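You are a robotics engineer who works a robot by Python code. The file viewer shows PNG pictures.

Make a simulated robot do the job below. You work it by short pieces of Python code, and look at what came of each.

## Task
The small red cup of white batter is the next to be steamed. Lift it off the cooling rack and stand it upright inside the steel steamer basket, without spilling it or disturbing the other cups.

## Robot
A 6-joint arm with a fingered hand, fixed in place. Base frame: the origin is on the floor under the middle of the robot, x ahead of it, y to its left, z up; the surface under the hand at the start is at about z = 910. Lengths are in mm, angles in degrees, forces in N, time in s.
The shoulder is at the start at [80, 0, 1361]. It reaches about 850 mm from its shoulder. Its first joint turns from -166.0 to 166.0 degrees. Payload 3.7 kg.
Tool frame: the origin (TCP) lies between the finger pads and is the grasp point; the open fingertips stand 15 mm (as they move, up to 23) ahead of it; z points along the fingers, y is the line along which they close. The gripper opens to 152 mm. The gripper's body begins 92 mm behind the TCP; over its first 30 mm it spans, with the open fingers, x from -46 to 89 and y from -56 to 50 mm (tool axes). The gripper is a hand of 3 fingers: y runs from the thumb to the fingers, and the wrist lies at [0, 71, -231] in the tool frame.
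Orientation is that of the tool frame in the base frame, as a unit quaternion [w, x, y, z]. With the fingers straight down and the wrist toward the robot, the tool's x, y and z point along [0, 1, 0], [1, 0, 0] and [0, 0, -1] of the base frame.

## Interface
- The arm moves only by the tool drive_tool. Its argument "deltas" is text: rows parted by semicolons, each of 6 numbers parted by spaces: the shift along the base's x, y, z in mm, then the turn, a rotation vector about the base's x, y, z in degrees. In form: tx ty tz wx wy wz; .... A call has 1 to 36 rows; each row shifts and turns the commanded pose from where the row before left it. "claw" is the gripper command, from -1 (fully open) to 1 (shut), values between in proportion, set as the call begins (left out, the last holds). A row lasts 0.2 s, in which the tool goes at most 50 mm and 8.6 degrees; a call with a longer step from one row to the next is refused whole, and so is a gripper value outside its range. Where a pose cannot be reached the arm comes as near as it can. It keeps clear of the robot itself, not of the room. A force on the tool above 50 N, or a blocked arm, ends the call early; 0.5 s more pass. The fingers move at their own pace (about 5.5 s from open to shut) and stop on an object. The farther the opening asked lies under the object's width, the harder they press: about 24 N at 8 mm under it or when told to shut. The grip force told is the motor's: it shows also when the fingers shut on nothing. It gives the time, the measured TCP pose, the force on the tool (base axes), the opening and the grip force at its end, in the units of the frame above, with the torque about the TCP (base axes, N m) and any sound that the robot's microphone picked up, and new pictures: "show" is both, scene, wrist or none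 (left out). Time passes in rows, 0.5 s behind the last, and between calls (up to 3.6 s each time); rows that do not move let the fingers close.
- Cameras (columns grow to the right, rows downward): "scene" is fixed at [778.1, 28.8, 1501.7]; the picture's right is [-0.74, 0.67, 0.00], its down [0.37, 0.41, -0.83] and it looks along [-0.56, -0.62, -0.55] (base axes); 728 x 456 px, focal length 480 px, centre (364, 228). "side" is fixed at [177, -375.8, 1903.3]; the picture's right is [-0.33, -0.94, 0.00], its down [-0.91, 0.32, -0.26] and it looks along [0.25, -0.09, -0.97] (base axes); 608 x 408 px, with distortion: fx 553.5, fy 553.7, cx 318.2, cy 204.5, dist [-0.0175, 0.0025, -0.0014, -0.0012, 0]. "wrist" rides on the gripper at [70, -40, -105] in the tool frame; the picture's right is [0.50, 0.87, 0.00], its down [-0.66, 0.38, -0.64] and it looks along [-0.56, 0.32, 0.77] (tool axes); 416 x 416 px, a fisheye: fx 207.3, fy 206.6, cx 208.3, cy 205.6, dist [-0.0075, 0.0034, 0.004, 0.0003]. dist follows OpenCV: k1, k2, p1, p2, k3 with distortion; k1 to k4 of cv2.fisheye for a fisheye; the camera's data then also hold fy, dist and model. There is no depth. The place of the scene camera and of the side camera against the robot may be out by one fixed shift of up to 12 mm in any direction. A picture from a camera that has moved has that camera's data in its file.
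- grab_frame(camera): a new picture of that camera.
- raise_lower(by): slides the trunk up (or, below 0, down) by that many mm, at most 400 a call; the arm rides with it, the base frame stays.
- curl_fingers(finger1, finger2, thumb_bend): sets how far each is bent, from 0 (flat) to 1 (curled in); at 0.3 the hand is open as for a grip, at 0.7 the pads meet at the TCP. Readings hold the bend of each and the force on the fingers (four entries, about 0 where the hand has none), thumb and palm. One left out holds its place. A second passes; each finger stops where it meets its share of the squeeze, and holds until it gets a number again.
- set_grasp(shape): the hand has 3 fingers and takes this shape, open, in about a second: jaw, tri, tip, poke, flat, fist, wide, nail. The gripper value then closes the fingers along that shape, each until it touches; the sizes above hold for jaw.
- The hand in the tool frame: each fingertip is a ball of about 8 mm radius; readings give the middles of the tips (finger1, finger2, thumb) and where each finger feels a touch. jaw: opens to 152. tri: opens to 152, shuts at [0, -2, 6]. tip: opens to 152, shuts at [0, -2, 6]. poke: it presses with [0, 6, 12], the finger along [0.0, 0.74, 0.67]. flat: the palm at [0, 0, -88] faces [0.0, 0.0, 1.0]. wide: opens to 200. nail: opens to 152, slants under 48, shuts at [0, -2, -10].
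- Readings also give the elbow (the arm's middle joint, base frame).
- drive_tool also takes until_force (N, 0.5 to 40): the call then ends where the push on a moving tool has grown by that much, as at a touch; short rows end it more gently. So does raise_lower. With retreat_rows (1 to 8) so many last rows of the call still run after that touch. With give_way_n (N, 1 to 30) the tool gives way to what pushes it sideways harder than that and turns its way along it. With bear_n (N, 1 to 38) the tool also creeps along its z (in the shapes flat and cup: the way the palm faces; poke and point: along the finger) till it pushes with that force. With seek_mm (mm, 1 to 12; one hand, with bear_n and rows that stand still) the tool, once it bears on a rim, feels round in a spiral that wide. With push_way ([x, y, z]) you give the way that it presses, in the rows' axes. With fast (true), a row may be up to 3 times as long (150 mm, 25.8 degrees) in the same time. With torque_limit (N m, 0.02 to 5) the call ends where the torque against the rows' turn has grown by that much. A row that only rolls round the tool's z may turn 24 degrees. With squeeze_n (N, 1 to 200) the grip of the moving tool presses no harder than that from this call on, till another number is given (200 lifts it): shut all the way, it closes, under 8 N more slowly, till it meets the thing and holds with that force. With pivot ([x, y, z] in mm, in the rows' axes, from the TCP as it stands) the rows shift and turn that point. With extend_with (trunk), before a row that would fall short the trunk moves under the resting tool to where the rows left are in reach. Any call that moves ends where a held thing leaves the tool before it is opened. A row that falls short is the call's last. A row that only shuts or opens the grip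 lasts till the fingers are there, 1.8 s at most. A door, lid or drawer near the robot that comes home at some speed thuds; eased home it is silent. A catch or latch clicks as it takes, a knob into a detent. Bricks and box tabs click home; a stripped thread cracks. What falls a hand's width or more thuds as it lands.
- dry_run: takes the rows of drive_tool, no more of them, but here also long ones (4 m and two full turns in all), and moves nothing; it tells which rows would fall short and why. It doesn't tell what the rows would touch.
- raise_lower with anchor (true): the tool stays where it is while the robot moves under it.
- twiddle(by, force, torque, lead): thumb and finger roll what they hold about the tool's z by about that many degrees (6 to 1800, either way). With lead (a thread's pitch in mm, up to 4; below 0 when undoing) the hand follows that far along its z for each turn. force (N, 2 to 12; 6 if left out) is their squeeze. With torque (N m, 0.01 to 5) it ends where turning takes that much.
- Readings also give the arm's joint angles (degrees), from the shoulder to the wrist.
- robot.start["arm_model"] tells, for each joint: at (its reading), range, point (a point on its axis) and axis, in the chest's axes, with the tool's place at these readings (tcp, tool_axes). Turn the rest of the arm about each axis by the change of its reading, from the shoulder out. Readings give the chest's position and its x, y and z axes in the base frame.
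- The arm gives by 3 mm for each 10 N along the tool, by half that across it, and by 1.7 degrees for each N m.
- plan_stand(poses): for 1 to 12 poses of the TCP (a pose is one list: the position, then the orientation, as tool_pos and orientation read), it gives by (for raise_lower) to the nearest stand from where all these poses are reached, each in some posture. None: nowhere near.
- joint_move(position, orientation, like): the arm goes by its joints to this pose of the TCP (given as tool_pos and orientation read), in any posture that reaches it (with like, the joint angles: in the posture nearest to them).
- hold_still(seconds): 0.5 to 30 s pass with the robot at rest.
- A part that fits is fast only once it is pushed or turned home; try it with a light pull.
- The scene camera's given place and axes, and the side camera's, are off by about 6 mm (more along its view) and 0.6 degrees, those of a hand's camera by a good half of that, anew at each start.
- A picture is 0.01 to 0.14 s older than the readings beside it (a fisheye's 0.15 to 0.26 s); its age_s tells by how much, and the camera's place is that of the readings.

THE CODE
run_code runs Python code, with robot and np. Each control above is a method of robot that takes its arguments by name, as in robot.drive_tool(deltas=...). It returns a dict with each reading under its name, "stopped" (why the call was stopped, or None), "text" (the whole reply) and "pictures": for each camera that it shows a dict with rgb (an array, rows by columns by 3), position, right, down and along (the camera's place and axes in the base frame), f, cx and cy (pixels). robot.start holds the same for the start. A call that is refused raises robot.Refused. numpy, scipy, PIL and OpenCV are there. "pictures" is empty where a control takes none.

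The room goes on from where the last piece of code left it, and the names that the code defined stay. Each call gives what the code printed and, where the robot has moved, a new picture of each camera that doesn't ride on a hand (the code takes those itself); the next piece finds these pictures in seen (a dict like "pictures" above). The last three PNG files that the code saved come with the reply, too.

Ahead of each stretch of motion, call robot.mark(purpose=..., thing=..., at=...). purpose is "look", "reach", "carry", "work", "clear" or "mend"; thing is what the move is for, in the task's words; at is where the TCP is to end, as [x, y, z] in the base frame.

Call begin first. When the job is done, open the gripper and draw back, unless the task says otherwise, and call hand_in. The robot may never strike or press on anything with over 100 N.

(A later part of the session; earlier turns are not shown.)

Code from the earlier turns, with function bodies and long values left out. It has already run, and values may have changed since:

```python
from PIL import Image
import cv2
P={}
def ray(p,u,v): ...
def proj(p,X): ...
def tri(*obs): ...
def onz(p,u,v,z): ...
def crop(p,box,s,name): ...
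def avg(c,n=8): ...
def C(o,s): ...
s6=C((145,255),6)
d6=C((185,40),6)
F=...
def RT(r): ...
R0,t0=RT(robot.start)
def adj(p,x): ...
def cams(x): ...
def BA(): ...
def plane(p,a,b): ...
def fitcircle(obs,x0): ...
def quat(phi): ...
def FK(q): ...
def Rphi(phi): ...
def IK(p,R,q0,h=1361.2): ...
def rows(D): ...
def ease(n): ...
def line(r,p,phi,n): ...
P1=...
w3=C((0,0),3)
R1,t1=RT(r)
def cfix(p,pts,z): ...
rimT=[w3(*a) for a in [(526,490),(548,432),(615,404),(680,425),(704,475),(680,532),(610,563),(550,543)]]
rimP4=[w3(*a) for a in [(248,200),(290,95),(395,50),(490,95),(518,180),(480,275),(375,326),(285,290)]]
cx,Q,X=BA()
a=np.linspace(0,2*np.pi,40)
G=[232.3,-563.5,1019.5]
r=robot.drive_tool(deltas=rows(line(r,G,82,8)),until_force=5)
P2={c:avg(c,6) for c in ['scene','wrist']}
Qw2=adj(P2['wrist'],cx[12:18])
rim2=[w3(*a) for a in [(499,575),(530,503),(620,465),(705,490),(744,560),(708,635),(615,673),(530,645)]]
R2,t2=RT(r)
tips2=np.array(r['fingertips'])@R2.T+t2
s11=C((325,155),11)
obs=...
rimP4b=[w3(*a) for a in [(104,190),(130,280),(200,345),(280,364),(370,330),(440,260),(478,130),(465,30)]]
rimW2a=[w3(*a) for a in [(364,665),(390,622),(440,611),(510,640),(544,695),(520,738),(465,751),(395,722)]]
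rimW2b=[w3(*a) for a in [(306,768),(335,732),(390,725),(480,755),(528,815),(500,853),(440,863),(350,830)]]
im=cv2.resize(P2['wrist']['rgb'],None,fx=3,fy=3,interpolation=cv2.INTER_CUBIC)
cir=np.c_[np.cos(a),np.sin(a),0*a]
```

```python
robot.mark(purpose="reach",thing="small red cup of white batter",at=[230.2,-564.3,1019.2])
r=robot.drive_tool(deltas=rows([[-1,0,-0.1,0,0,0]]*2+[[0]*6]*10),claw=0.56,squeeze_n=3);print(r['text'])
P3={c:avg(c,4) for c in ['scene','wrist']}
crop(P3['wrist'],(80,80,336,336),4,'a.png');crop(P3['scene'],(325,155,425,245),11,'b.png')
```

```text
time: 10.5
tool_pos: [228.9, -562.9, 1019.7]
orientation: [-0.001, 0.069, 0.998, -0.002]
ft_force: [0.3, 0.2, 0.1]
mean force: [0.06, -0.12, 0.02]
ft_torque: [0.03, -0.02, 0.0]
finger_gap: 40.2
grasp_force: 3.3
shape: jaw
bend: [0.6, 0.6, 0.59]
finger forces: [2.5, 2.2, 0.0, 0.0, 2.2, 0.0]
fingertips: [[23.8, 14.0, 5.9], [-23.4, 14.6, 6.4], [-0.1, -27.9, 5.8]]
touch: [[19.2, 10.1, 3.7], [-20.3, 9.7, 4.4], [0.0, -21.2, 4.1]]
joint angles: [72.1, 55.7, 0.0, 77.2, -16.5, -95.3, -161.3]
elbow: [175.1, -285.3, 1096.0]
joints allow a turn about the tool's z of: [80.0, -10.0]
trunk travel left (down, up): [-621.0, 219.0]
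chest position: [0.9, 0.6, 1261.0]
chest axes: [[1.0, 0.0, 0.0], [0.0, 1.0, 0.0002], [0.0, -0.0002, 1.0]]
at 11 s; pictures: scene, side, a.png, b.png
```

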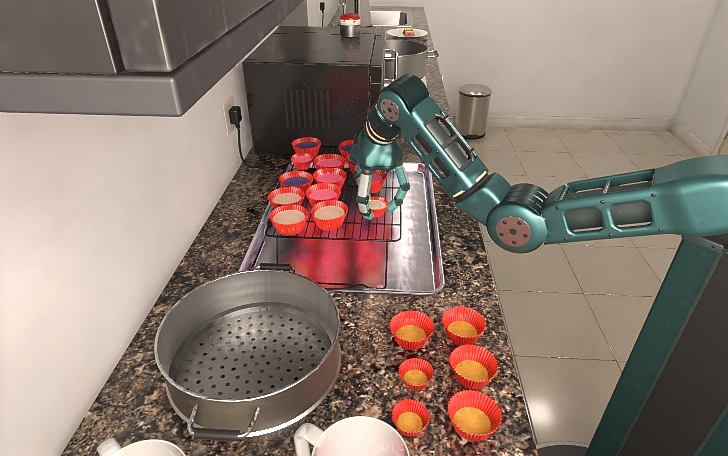

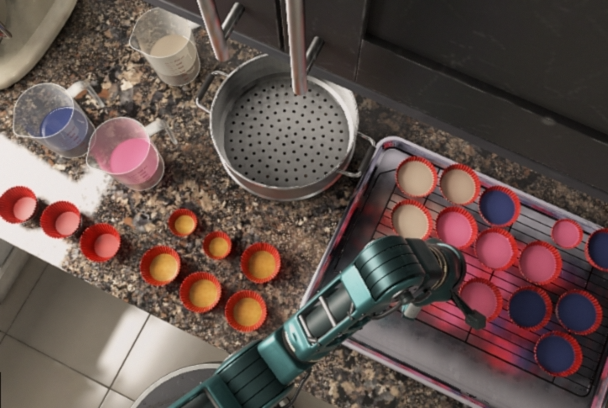

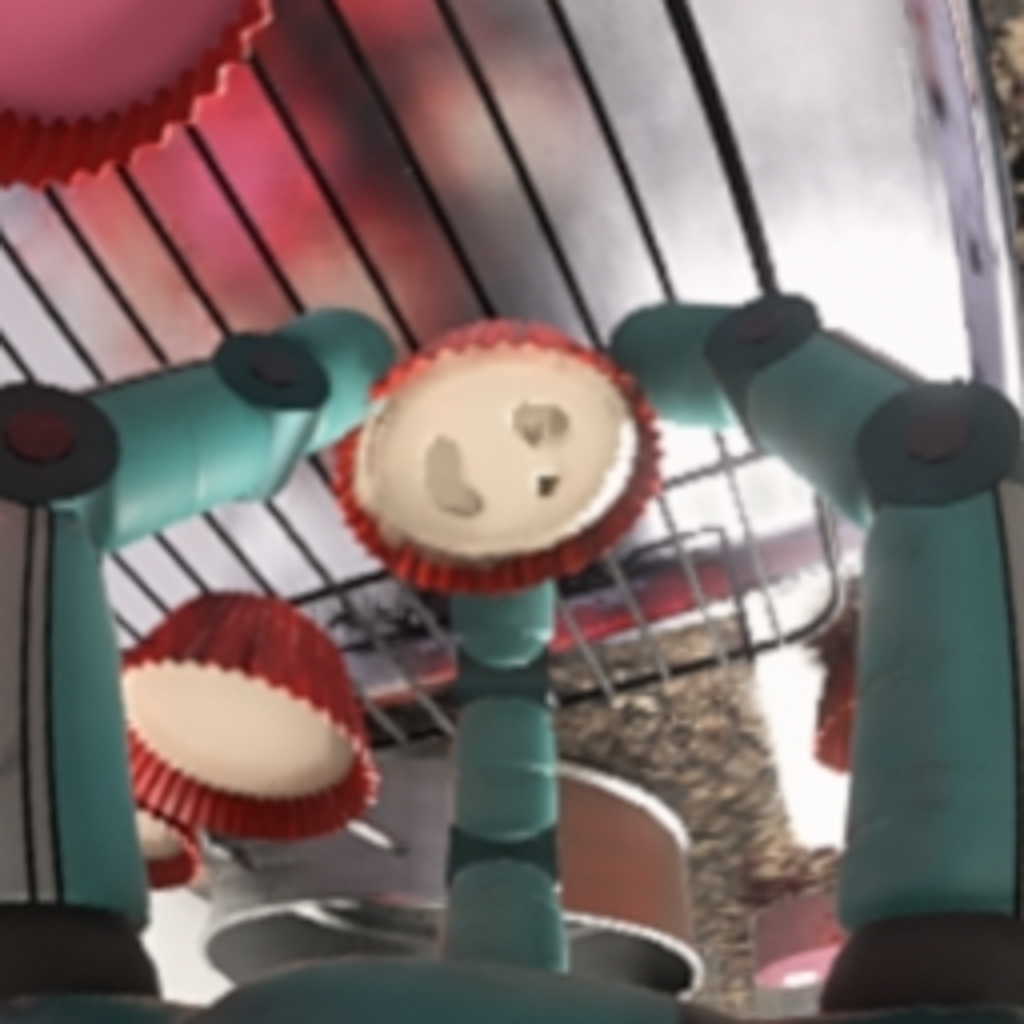

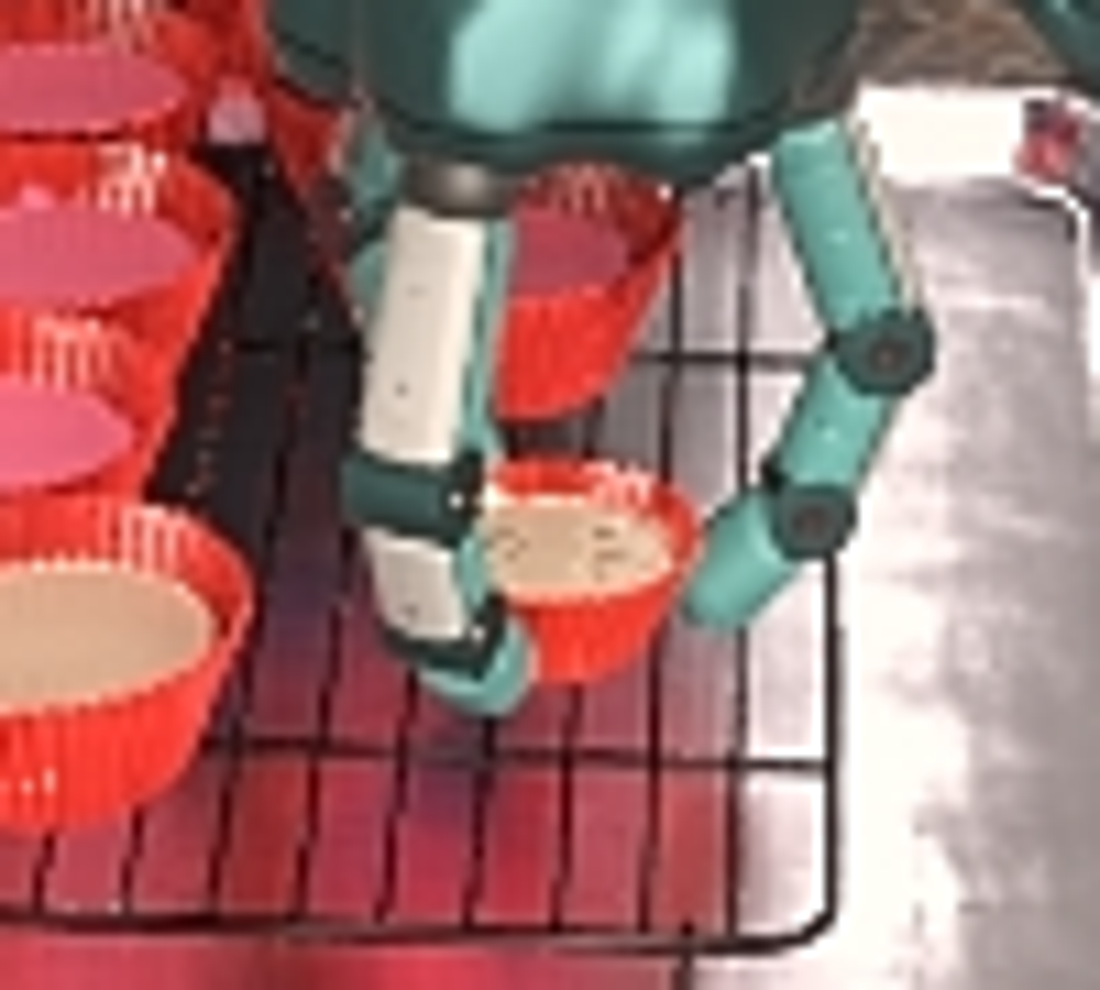

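```python
def mj(n):
    s=np.linspace(0,1,n+1);return s**3*(10-15*s+6*s*s)
print(robot.dry_run(deltas="0 0 52 0 0 0; 317 134 0 0 0 33; 0 0 -142 0 0 0")['text'])
robot.mark(purpose="carry",thing="small red cup of white batter",at=[229,-563,1072])
r=robot.drive_tool(deltas=rows(np.diff(mj(10))[:,None]*[0,0,52,0,0,0]));print(r['text'])
P4={c:avg(c,3) for c in ['scene','wrist']}
crop(P4['wrist'],(80,80,336,336),4,'a.png');crop(P4['scene'],(325,145,425,235),11,'b.png')
```

```text
every row is in reach
fingertips at the last pose, as now bent (base frame): [[519.0, -426.0, 924.0], [563.0, -406.0, 923.0], [559.0, -454.0, 923.0]]
time: 12.6
tool_pos: [230.7, -562.8, 1069.8]
orientation: [-0.001, 0.069, 0.998, -0.002]
ft_force: [-0.3, 0.2, 0.7]
ft_torque: [0.02, -0.04, 0.0]
finger_gap: 40.2
grasp_force: 3.1
shape: jaw
bend: [0.6, 0.6, 0.59]
finger forces: [2.3, 2.2, 0.0, 0.1, 2.2, 0.0]
fingertips: [[23.8, 14.0, 5.9], [-23.4, 14.6, 6.4], [-0.1, -27.9, 5.8]]
touch: [[20.3, 10.2, 4.2], [-19.5, 9.3, 3.6], [-0.4, -21.4, 3.4]]
joint angles: [71.9, 61.5, 0.0, 76.9, -16.9, -100.7, -162.8]
elbow: [177.1, -302.5, 1127.8]
joints allow a turn about the tool's z of: [60.0, -10.0]
trunk travel left (down, up): [-621.0, 219.0]
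chest position: [0.9, 0.6, 1261.0]
chest axes: [[1.0, 0.0, 0.0], [0.0, 1.0, 0.0002], [0.0, -0.0002, 1.0]]
at 13 s; pictures: scene, side, a.png, b.png
```

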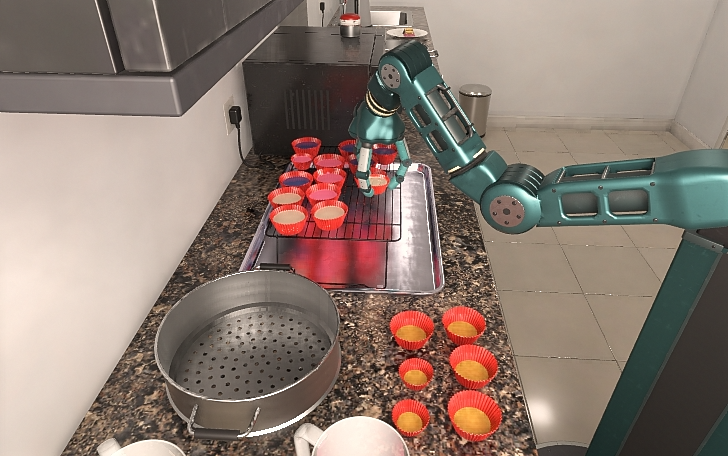

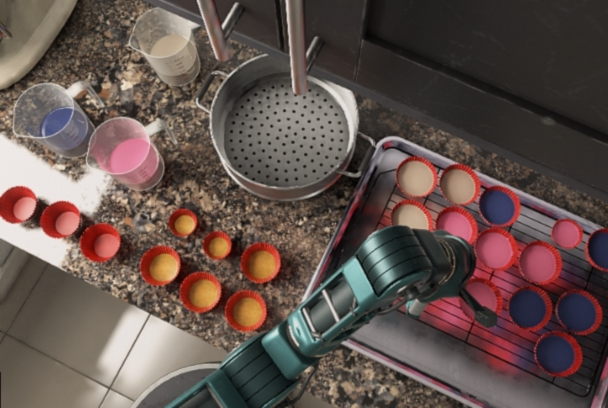

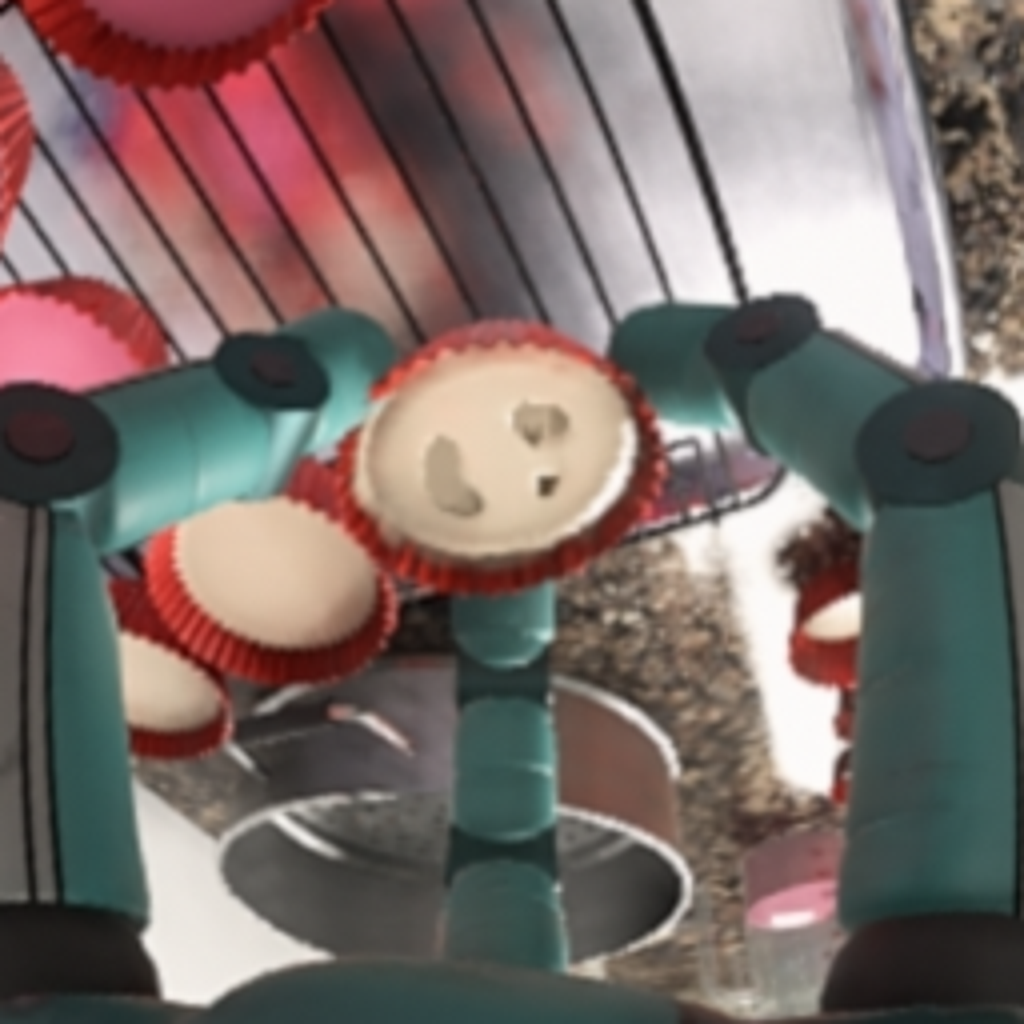

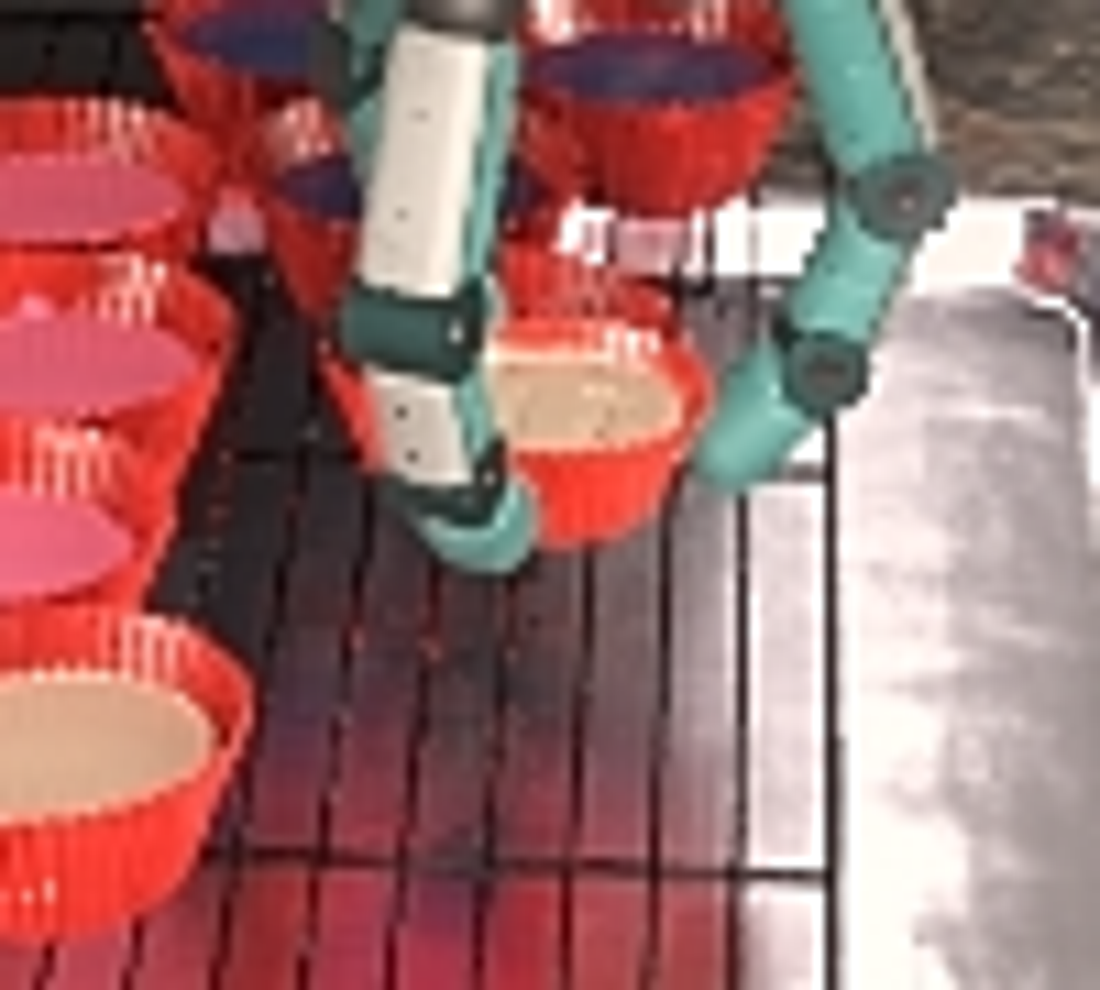

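```python
R,t=RT(r);goal=np.array([546,-429,975.])
N=30;D=np.zeros((N,6));h=np.diff(mj(22));v=np.diff(mj(15))
D[:22,0]=h*(goal[0]-t[0]);D[:22,1]=h*(goal[1]-t[1]);D[:22,5]=h*33;D[15:,2]=v*(goal[2]-t[2])
print((t+np.cumsum(D[:,:3],0))[14:24])
d=robot.dry_run(deltas=rows(D));print(d['text'])
if 'every row is in reach' in d['text']:
    robot.mark(purpose="carry",thing="small red cup of white batter",at=[546,-429,936])
    r=robot.drive_tool(deltas=rows(D));print(r['text'])
    P5={c:avg(c,4) for c in ['scene','wrist']}
    crop(P5['wrist'],(0,0,416,416),3,'a.png');crop(P5['scene'],(145,220,365,450),5,'b.png')
```

```text
[[ 486.7 -454.1 1069.8]
 [ 505.4 -446.2 1069.5]
 [ 520.5 -439.8 1068. ]
 [ 531.8 -435.  1064.3]
 [ 539.6 -431.7 1058.2]
 [ 543.9 -429.9 1049.9]
 [ 545.7 -429.1 1039.7]
 [ 546.  -429.  1028.3]
 [ 546.  -429.  1016.5]
 [ 546.  -429.  1005.1]]
every row is in reach
fingertips at the last pose, as now bent (base frame): [[517.0, -427.0, 971.0], [561.0, -406.0, 970.0], [557.0, -454.0, 970.0]]
time: 18.7
tool_pos: [544.9, -429.1, 974.8]
orientation: [-0.001, -0.218, 0.976, 0.0]
ft_force: [0.3, 0.1, 0.0]
ft_torque: [0.01, 0.0, 0.0]
finger_gap: 40.2
grasp_force: 2.4
shape: jaw
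bend: [0.6, 0.6, 0.59]
finger forces: [2.3, 2.2, 0.0, 0.0, 2.2, 0.0]
fingertips: [[23.8, 14.0, 5.9], [-23.4, 14.6, 6.4], [-0.1, -27.9, 5.8]]
touch: [[20.2, 9.7, 3.6], [-20.7, 9.6, 4.4], [0.3, -21.0, 3.5]]
joint angles: [40.0, 61.3, 0.0, 53.8, -16.1, -78.3, -157.1]
elbow: [322.0, -203.6, 1127.4]
joints allow a turn about the tool's z of: [40.0, -10.0]
trunk travel left (down, up): [-621.0, 219.0]
chest position: [1.0, 0.6, 1261.0]
chest axes: [[1.0, 0.0, -0.0001], [0.0, 1.0, 0.0002], [0.0001, -0.0002, 1.0]]
at 19 s; pictures: scene, side, a.png, b.png
```

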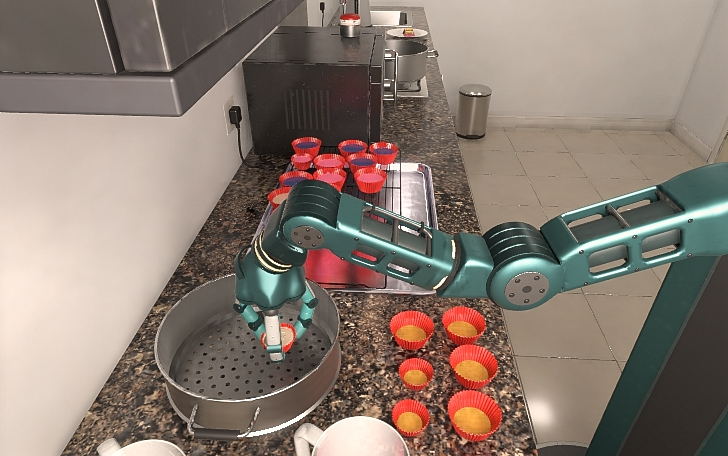

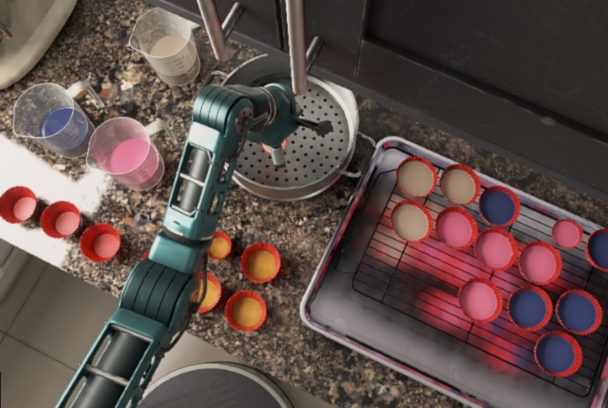

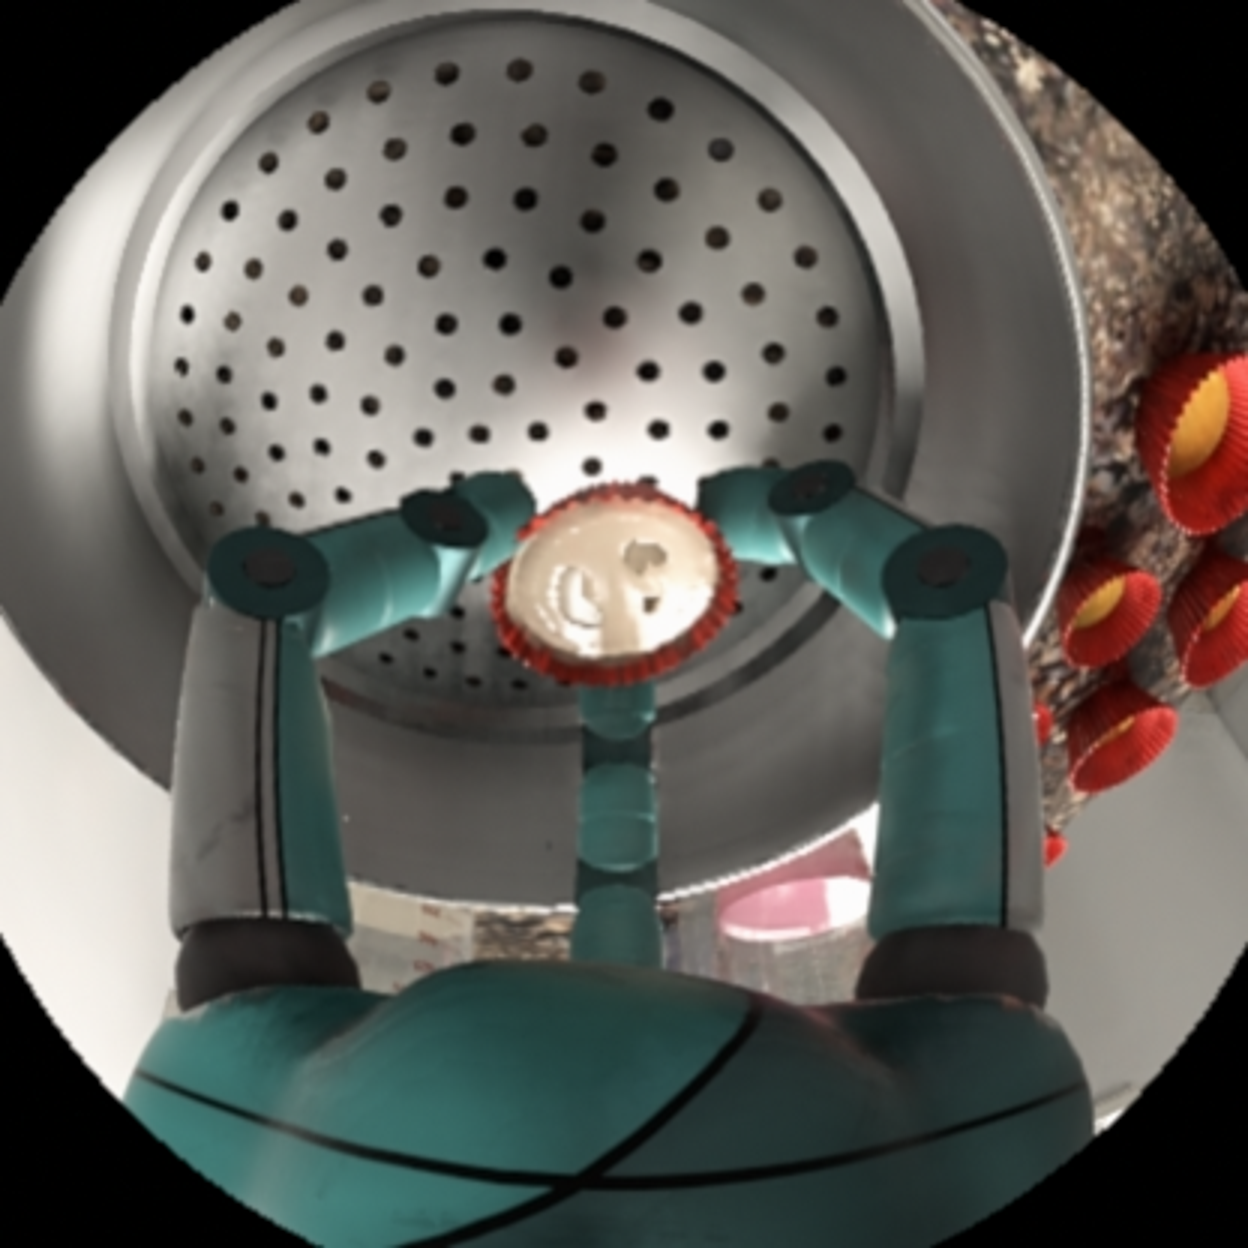

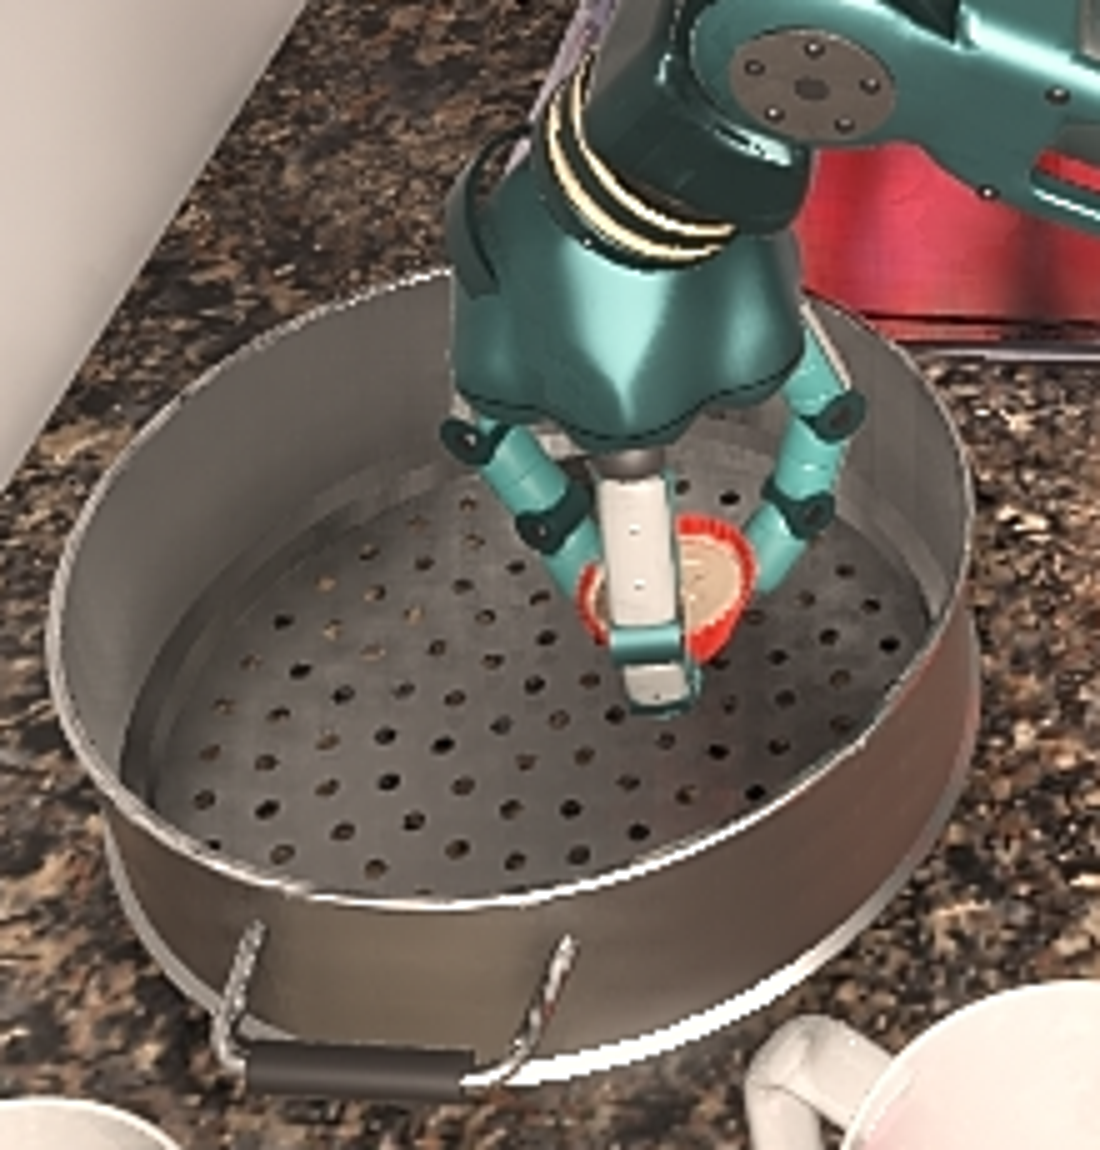

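```python
Qw5=adj(P5['wrist'],cx[12:18])
H,e=tri((Qw5,*w3(480,433)),(Q['scene'],*F['hole']['scene']),(Q['side'],*F['hole']['side']));print(H,e)
if abs(H[2]-917)<5:
    dz=[-2,-4,-5,-5,-4,-3,-3,-2,-2]+[-1]*14
    robot.mark(purpose="carry",thing="small red cup of white batter",at=[546,-429,936])
    r=robot.drive_tool(deltas=rows([[0,0,z,0,0,0] for z in dz]),until_force=1.5);print(r['text'])
    P6={c:avg(c,4) for c in ['scene','wrist']}
    crop(P6['wrist'],(80,80,336,336),4,'a.png');crop(P6['scene'],(215,290,335,400),9,'b.png')
```

```text
[ 577.4 -458.5  913.9] [np.float64(4.670368397141561), np.float64(1.9865634452941938), np.float64(3.2165941960586664)]
time: 23.6
tool_pos: [544.0, -430.8, 932.3]
orientation: [-0.002, -0.218, 0.976, 0.001]
ft_force: [0.6, -0.2, 1.1]
ft_torque: [-0.06, 0.0, -0.01]
finger_gap: 40.2
grasp_force: 2.5
shape: jaw
bend: [0.6, 0.6, 0.59]
finger forces: [2.4, 2.1, 0.0, 0.1, 2.2, 0.0]
fingertips: [[23.8, 14.0, 5.9], [-23.4, 14.6, 6.4], [-0.1, -27.9, 5.8]]
touch: [[18.9, 9.9, 4.1], [-20.1, 9.7, 3.8], [0.1, -21.0, 4.9]]
joint angles: [40.0, 58.3, 0.0, 50.5, -16.6, -72.4, -155.4]
elbow: [317.9, -198.4, 1110.8]
joints allow a turn about the tool's z of: [30.0, -10.0]
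trunk travel left (down, up): [-621.0, 219.0]
chest position: [1.0, 0.7, 1261.0]
chest axes: [[1.0, 0.0, -0.0001], [0.0, 1.0, 0.0002], [0.0001, -0.0002, 1.0]]
at 24 s; pictures: scene, side, a.png, b.png
```

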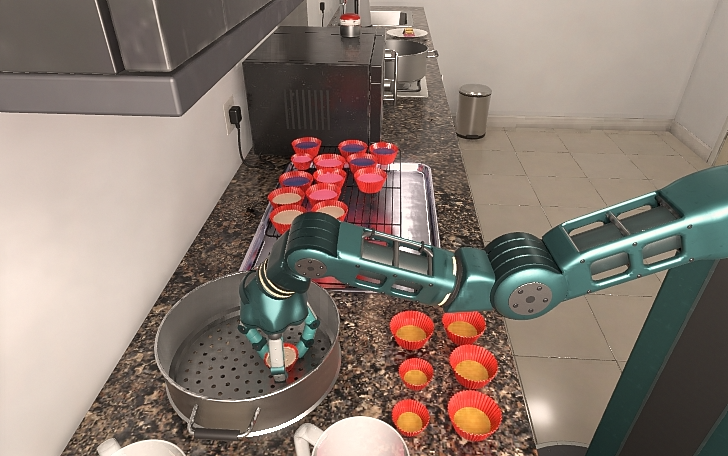

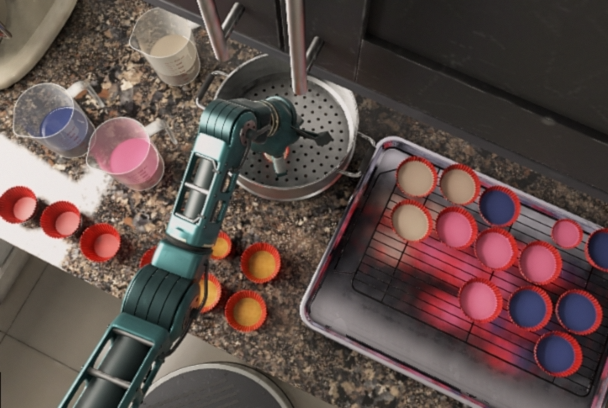

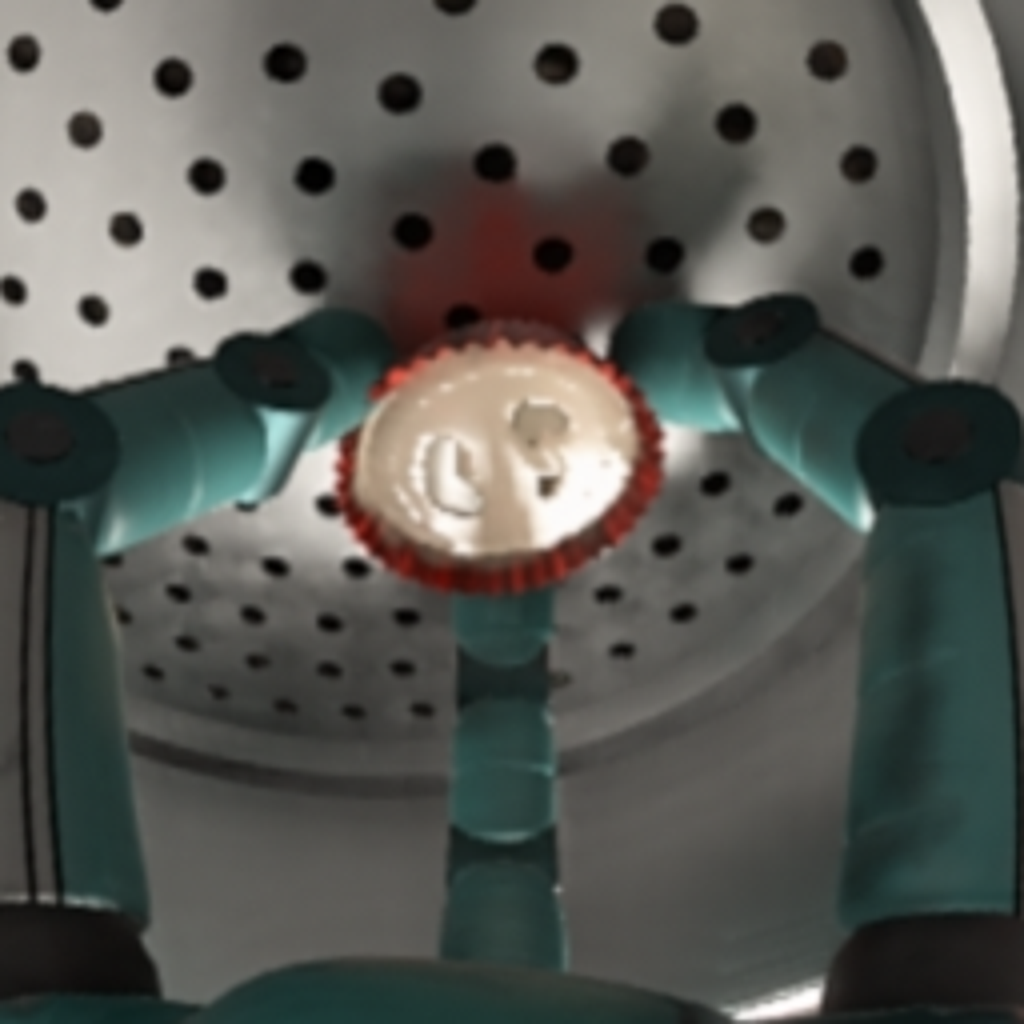

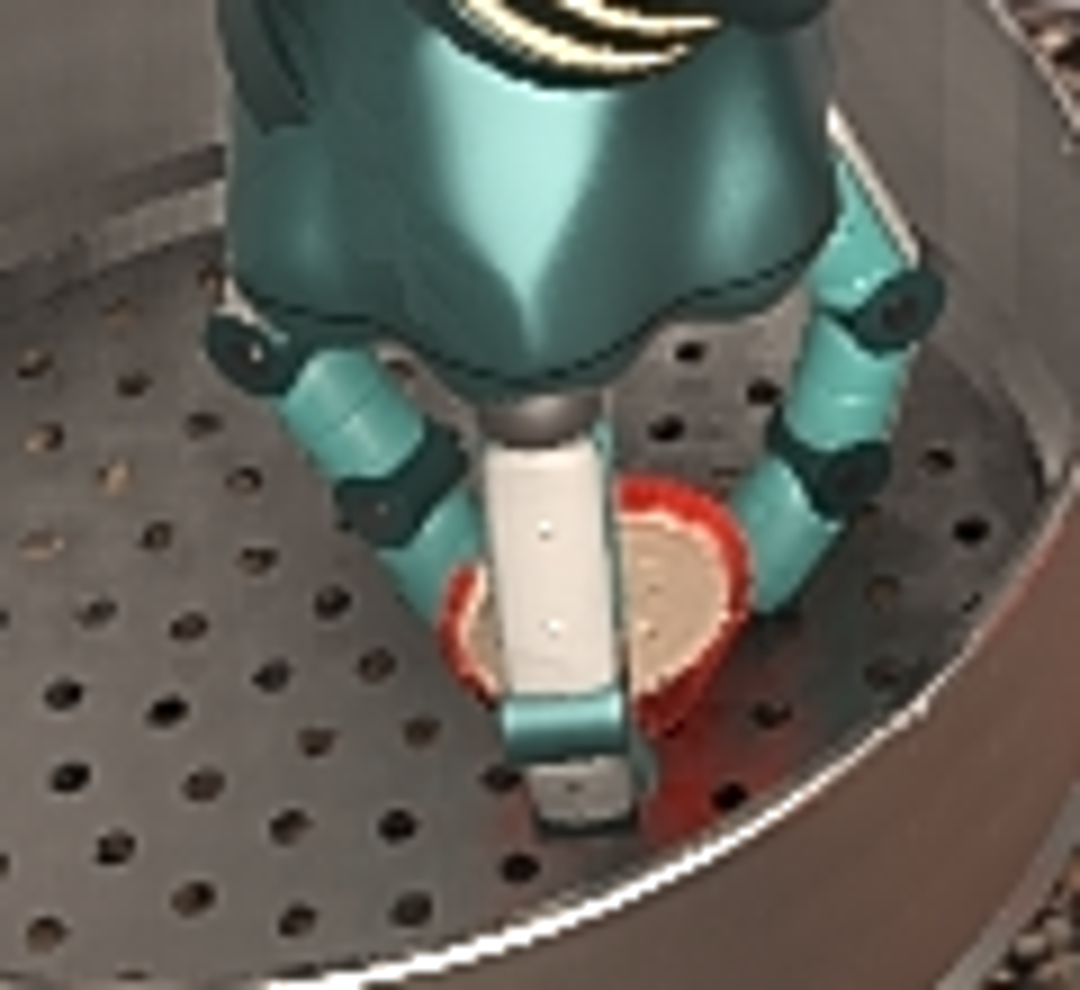

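```python
print(r['stopped'])
r=robot.hold_still(seconds=1);print(r['text'])
```

```text
None
time: 24.6
tool_pos: [544.0, -430.9, 932.4]
orientation: [-0.001, -0.218, 0.976, 0.0]
ft_force: [0.3, 0.2, 0.2]
mean force: [0.16, -0.1, -0.16]
ft_torque: [0.0, 0.0, 0.04]
finger_gap: 40.2
grasp_force: 3.4
shape: jaw
bend: [0.6, 0.6, 0.59]
finger forces: [2.3, 2.2, 0.0, 0.0, 2.2, 0.1]
fingertips: [[23.8, 14.0, 5.9], [-23.4, 14.6, 6.4], [-0.1, -27.9, 5.8]]
touch: [[20.2, 10.0, 4.0], [-20.3, 10.1, 3.8], [-0.6, -21.0, 3.8]]
joint angles: [40.0, 58.3, 0.0, 50.6, -16.6, -72.4, -155.4]
elbow: [317.6, -197.9, 1111.6]
trunk travel left (down, up): [-621.0, 219.0]
chest position: [1.0, 0.7, 1261.0]
chest axes: [[1.0, 0.0, -0.0001], [0.0, 1.0, 0.0002], [0.0001, -0.0002, 1.0]]
at 25 s; pictures: scene, side
```

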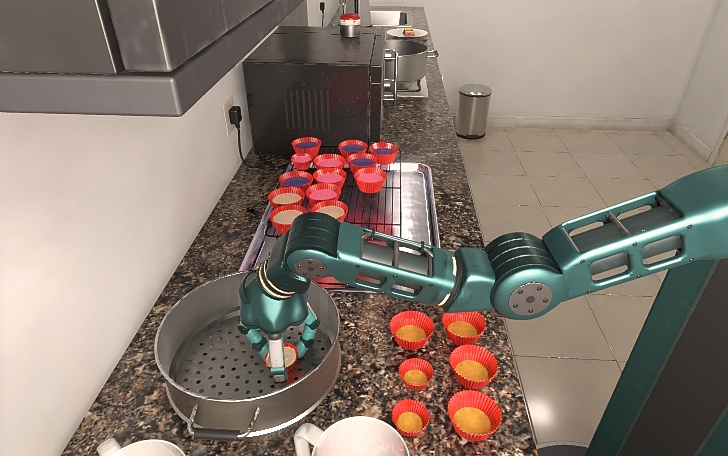

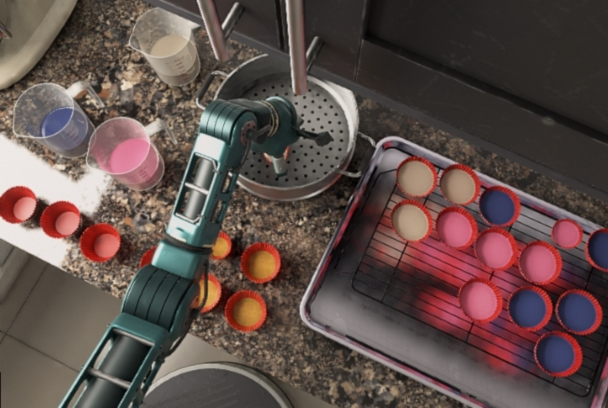

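```python
robot.mark(purpose="carry",thing="small red cup of white batter",at=[544,-431,929])
r=robot.drive_tool(deltas=rows([[0,0,-0.8,0,0,0]]*9),until_force=1.5);print(r['text'])
P6={c:avg(c,4) for c in ['scene','wrist']}
crop(P6['wrist'],(80,80,336,336),4,'a.png');crop(P6['scene'],(215,290,335,400),9,'b.png')
```

```text
time: 25.9
tool_pos: [544.5, -430.5, 931.8]
orientation: [-0.002, -0.218, 0.976, 0.001]
ft_force: [-0.1, -1.2, -0.3]
ft_torque: [0.02, -0.01, 0.0]
finger_gap: 40.5
grasp_force: 2.9
shape: jaw
bend: [0.6, 0.6, 0.59]
finger forces: [2.3, 2.1, 0.0, 0.1, 2.4, 0.0]
fingertips: [[23.8, 14.0, 5.9], [-23.4, 14.6, 6.4], [-0.1, -27.9, 5.8]]
touch: [[19.3, 9.1, 3.8], [-20.5, 9.7, 4.1], [-0.5, -21.1, 2.2]]
joint angles: [40.0, 58.3, 0.0, 50.3, -16.6, -72.2, -155.3]
elbow: [316.7, -197.1, 1110.6]
joints allow a turn about the tool's z of: [30.0, -10.0]
trunk travel left (down, up): [-621.0, 219.0]
chest position: [0.8, 0.8, 1261.0]
chest axes: [[1.0, 0.0, 0.0001], [0.0, 1.0, 0.0001], [-0.0001, -0.0001, 1.0]]
stopped in row 4: the force on the tool changed by as much as was asked; the commanded pose now lies on the row's line, as far along as the tool got
at 26 s; pictures: scene, side, a.png, b.png
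```

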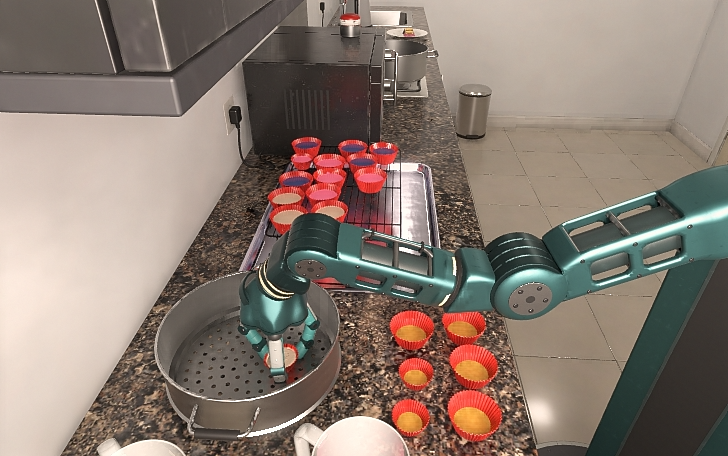

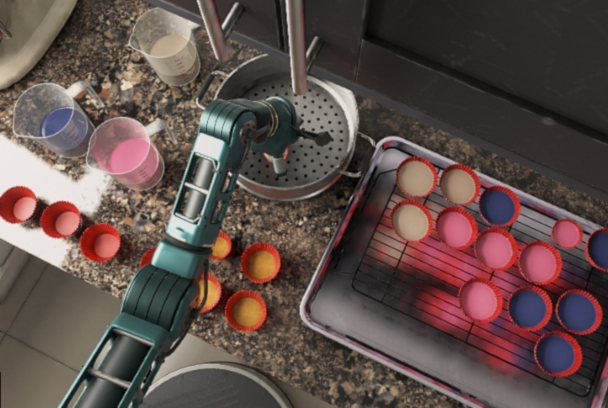

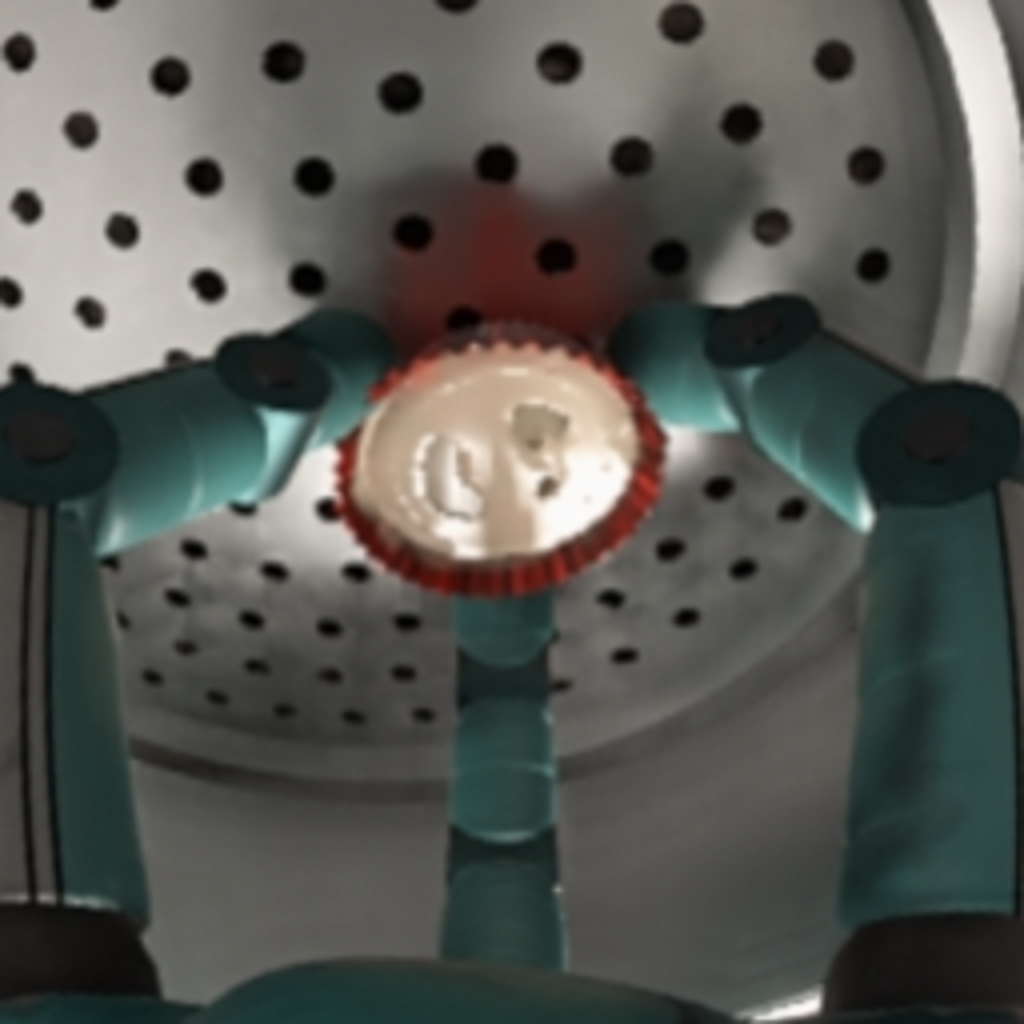

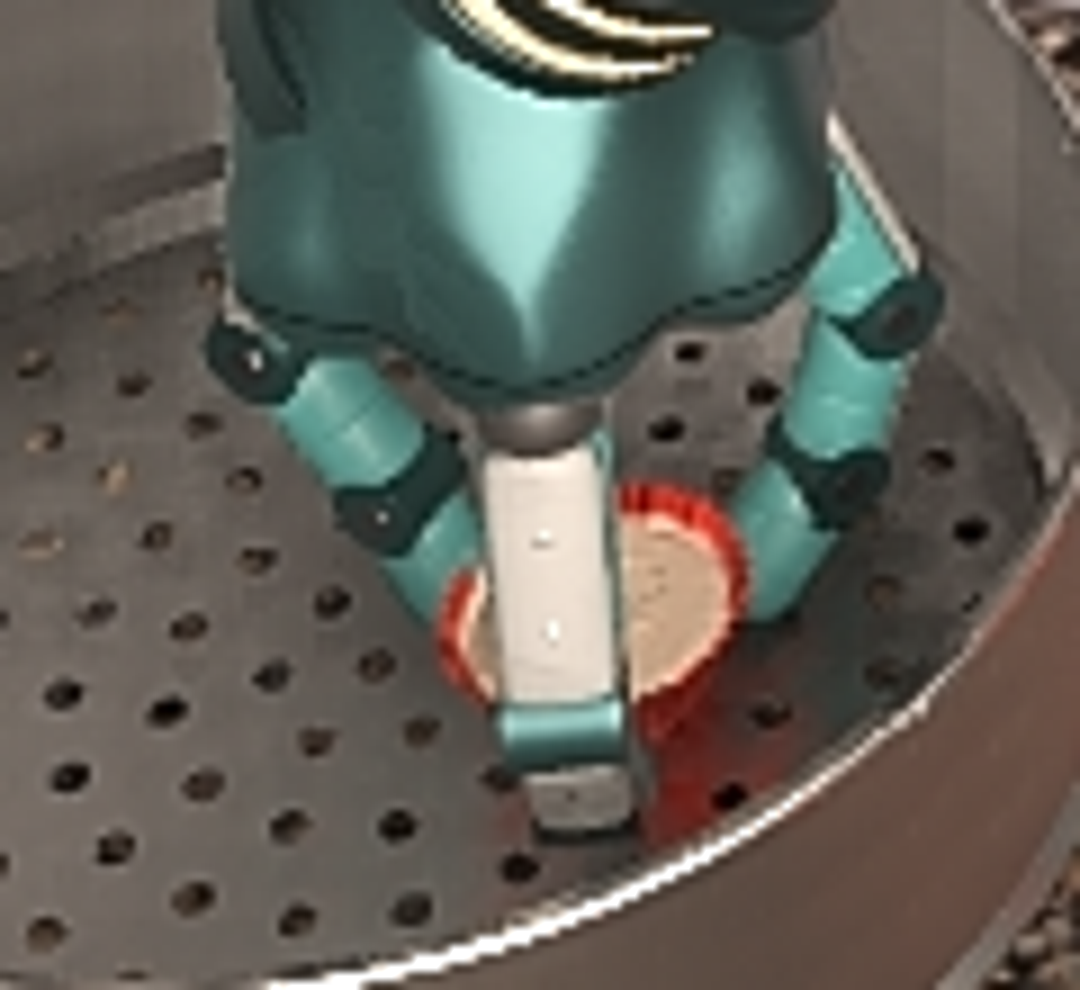

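```python
robot.mark(purpose="clear",thing="small red cup of white batter",at=[485,-375,1110])
r=robot.drive_tool(deltas=rows([[0]*6]*4),claw=0.08);print(r['stopped'],r['finger_gap'],r['finger forces'],r['ft_force'])
if r['finger_gap']>66 and max(r['finger forces'])<0.6:
    r=robot.drive_tool(deltas=rows(np.diff(ease(9))[:,None]*[0,0,115,0,0,0]));print(r['stopped'],r['tool_pos'])
    if not r['stopped']:
        r=robot.drive_tool(deltas=rows(line(r,[485,-375,1110],115,10)),claw=-1);print(r['text'])
P7={c:avg(c,4) for c in ['scene','side','wrist']}
crop(P7['wrist'],(0,0,416,416),3,'a.png');crop(P7['scene'],(145,255,355,450),6,'b.png')
Image.fromarray(np.vstack([P['side']['rgb'],P7['side']['rgb']])).resize((1064,1428),Image.BICUBIC).save('c.png')
```

```text
None 69.6 [0.0, 0.0, 0.0, 0.0, 0.1, 0.1] [0.4, -0.3, 0.2]
None [544.7, -429.3, 1047.8]
time: 32.3
tool_pos: [483.7, -374.5, 1109.2]
orientation: [-0.001, -0.218, 0.976, 0.0]
ft_force: [0.2, -0.1, -0.7]
ft_torque: [-0.02, 0.03, 0.02]
finger_gap: 151.8
grasp_force: 0.0
shape: jaw
bend: [0.3, 0.3, 0.3]
finger forces: [0.0, 0.0, 0.0, 0.0, 0.1, 0.1]
fingertips: [[72.7, 41.7, 6.7], [-73.5, 41.9, 6.3], [-0.2, -83.1, 6.0]]
joint angles: [39.5, 62.7, 0.0, 85.7, -17.1, -110.3, -166.2]
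elbow: [324.3, -202.8, 1131.0]
joints allow a turn about the tool's z of: [30.0, -10.0]
trunk travel left (down, up): [-621.0, 219.0]
chest position: [0.9, 0.7, 1261.0]
chest axes: [[1.0, 0.0, 0.0], [0.0, 1.0, 0.0001], [0.0, -0.0001, 1.0]]
at 32 s; pictures: scene, side, a.png, b.png, c.png
```

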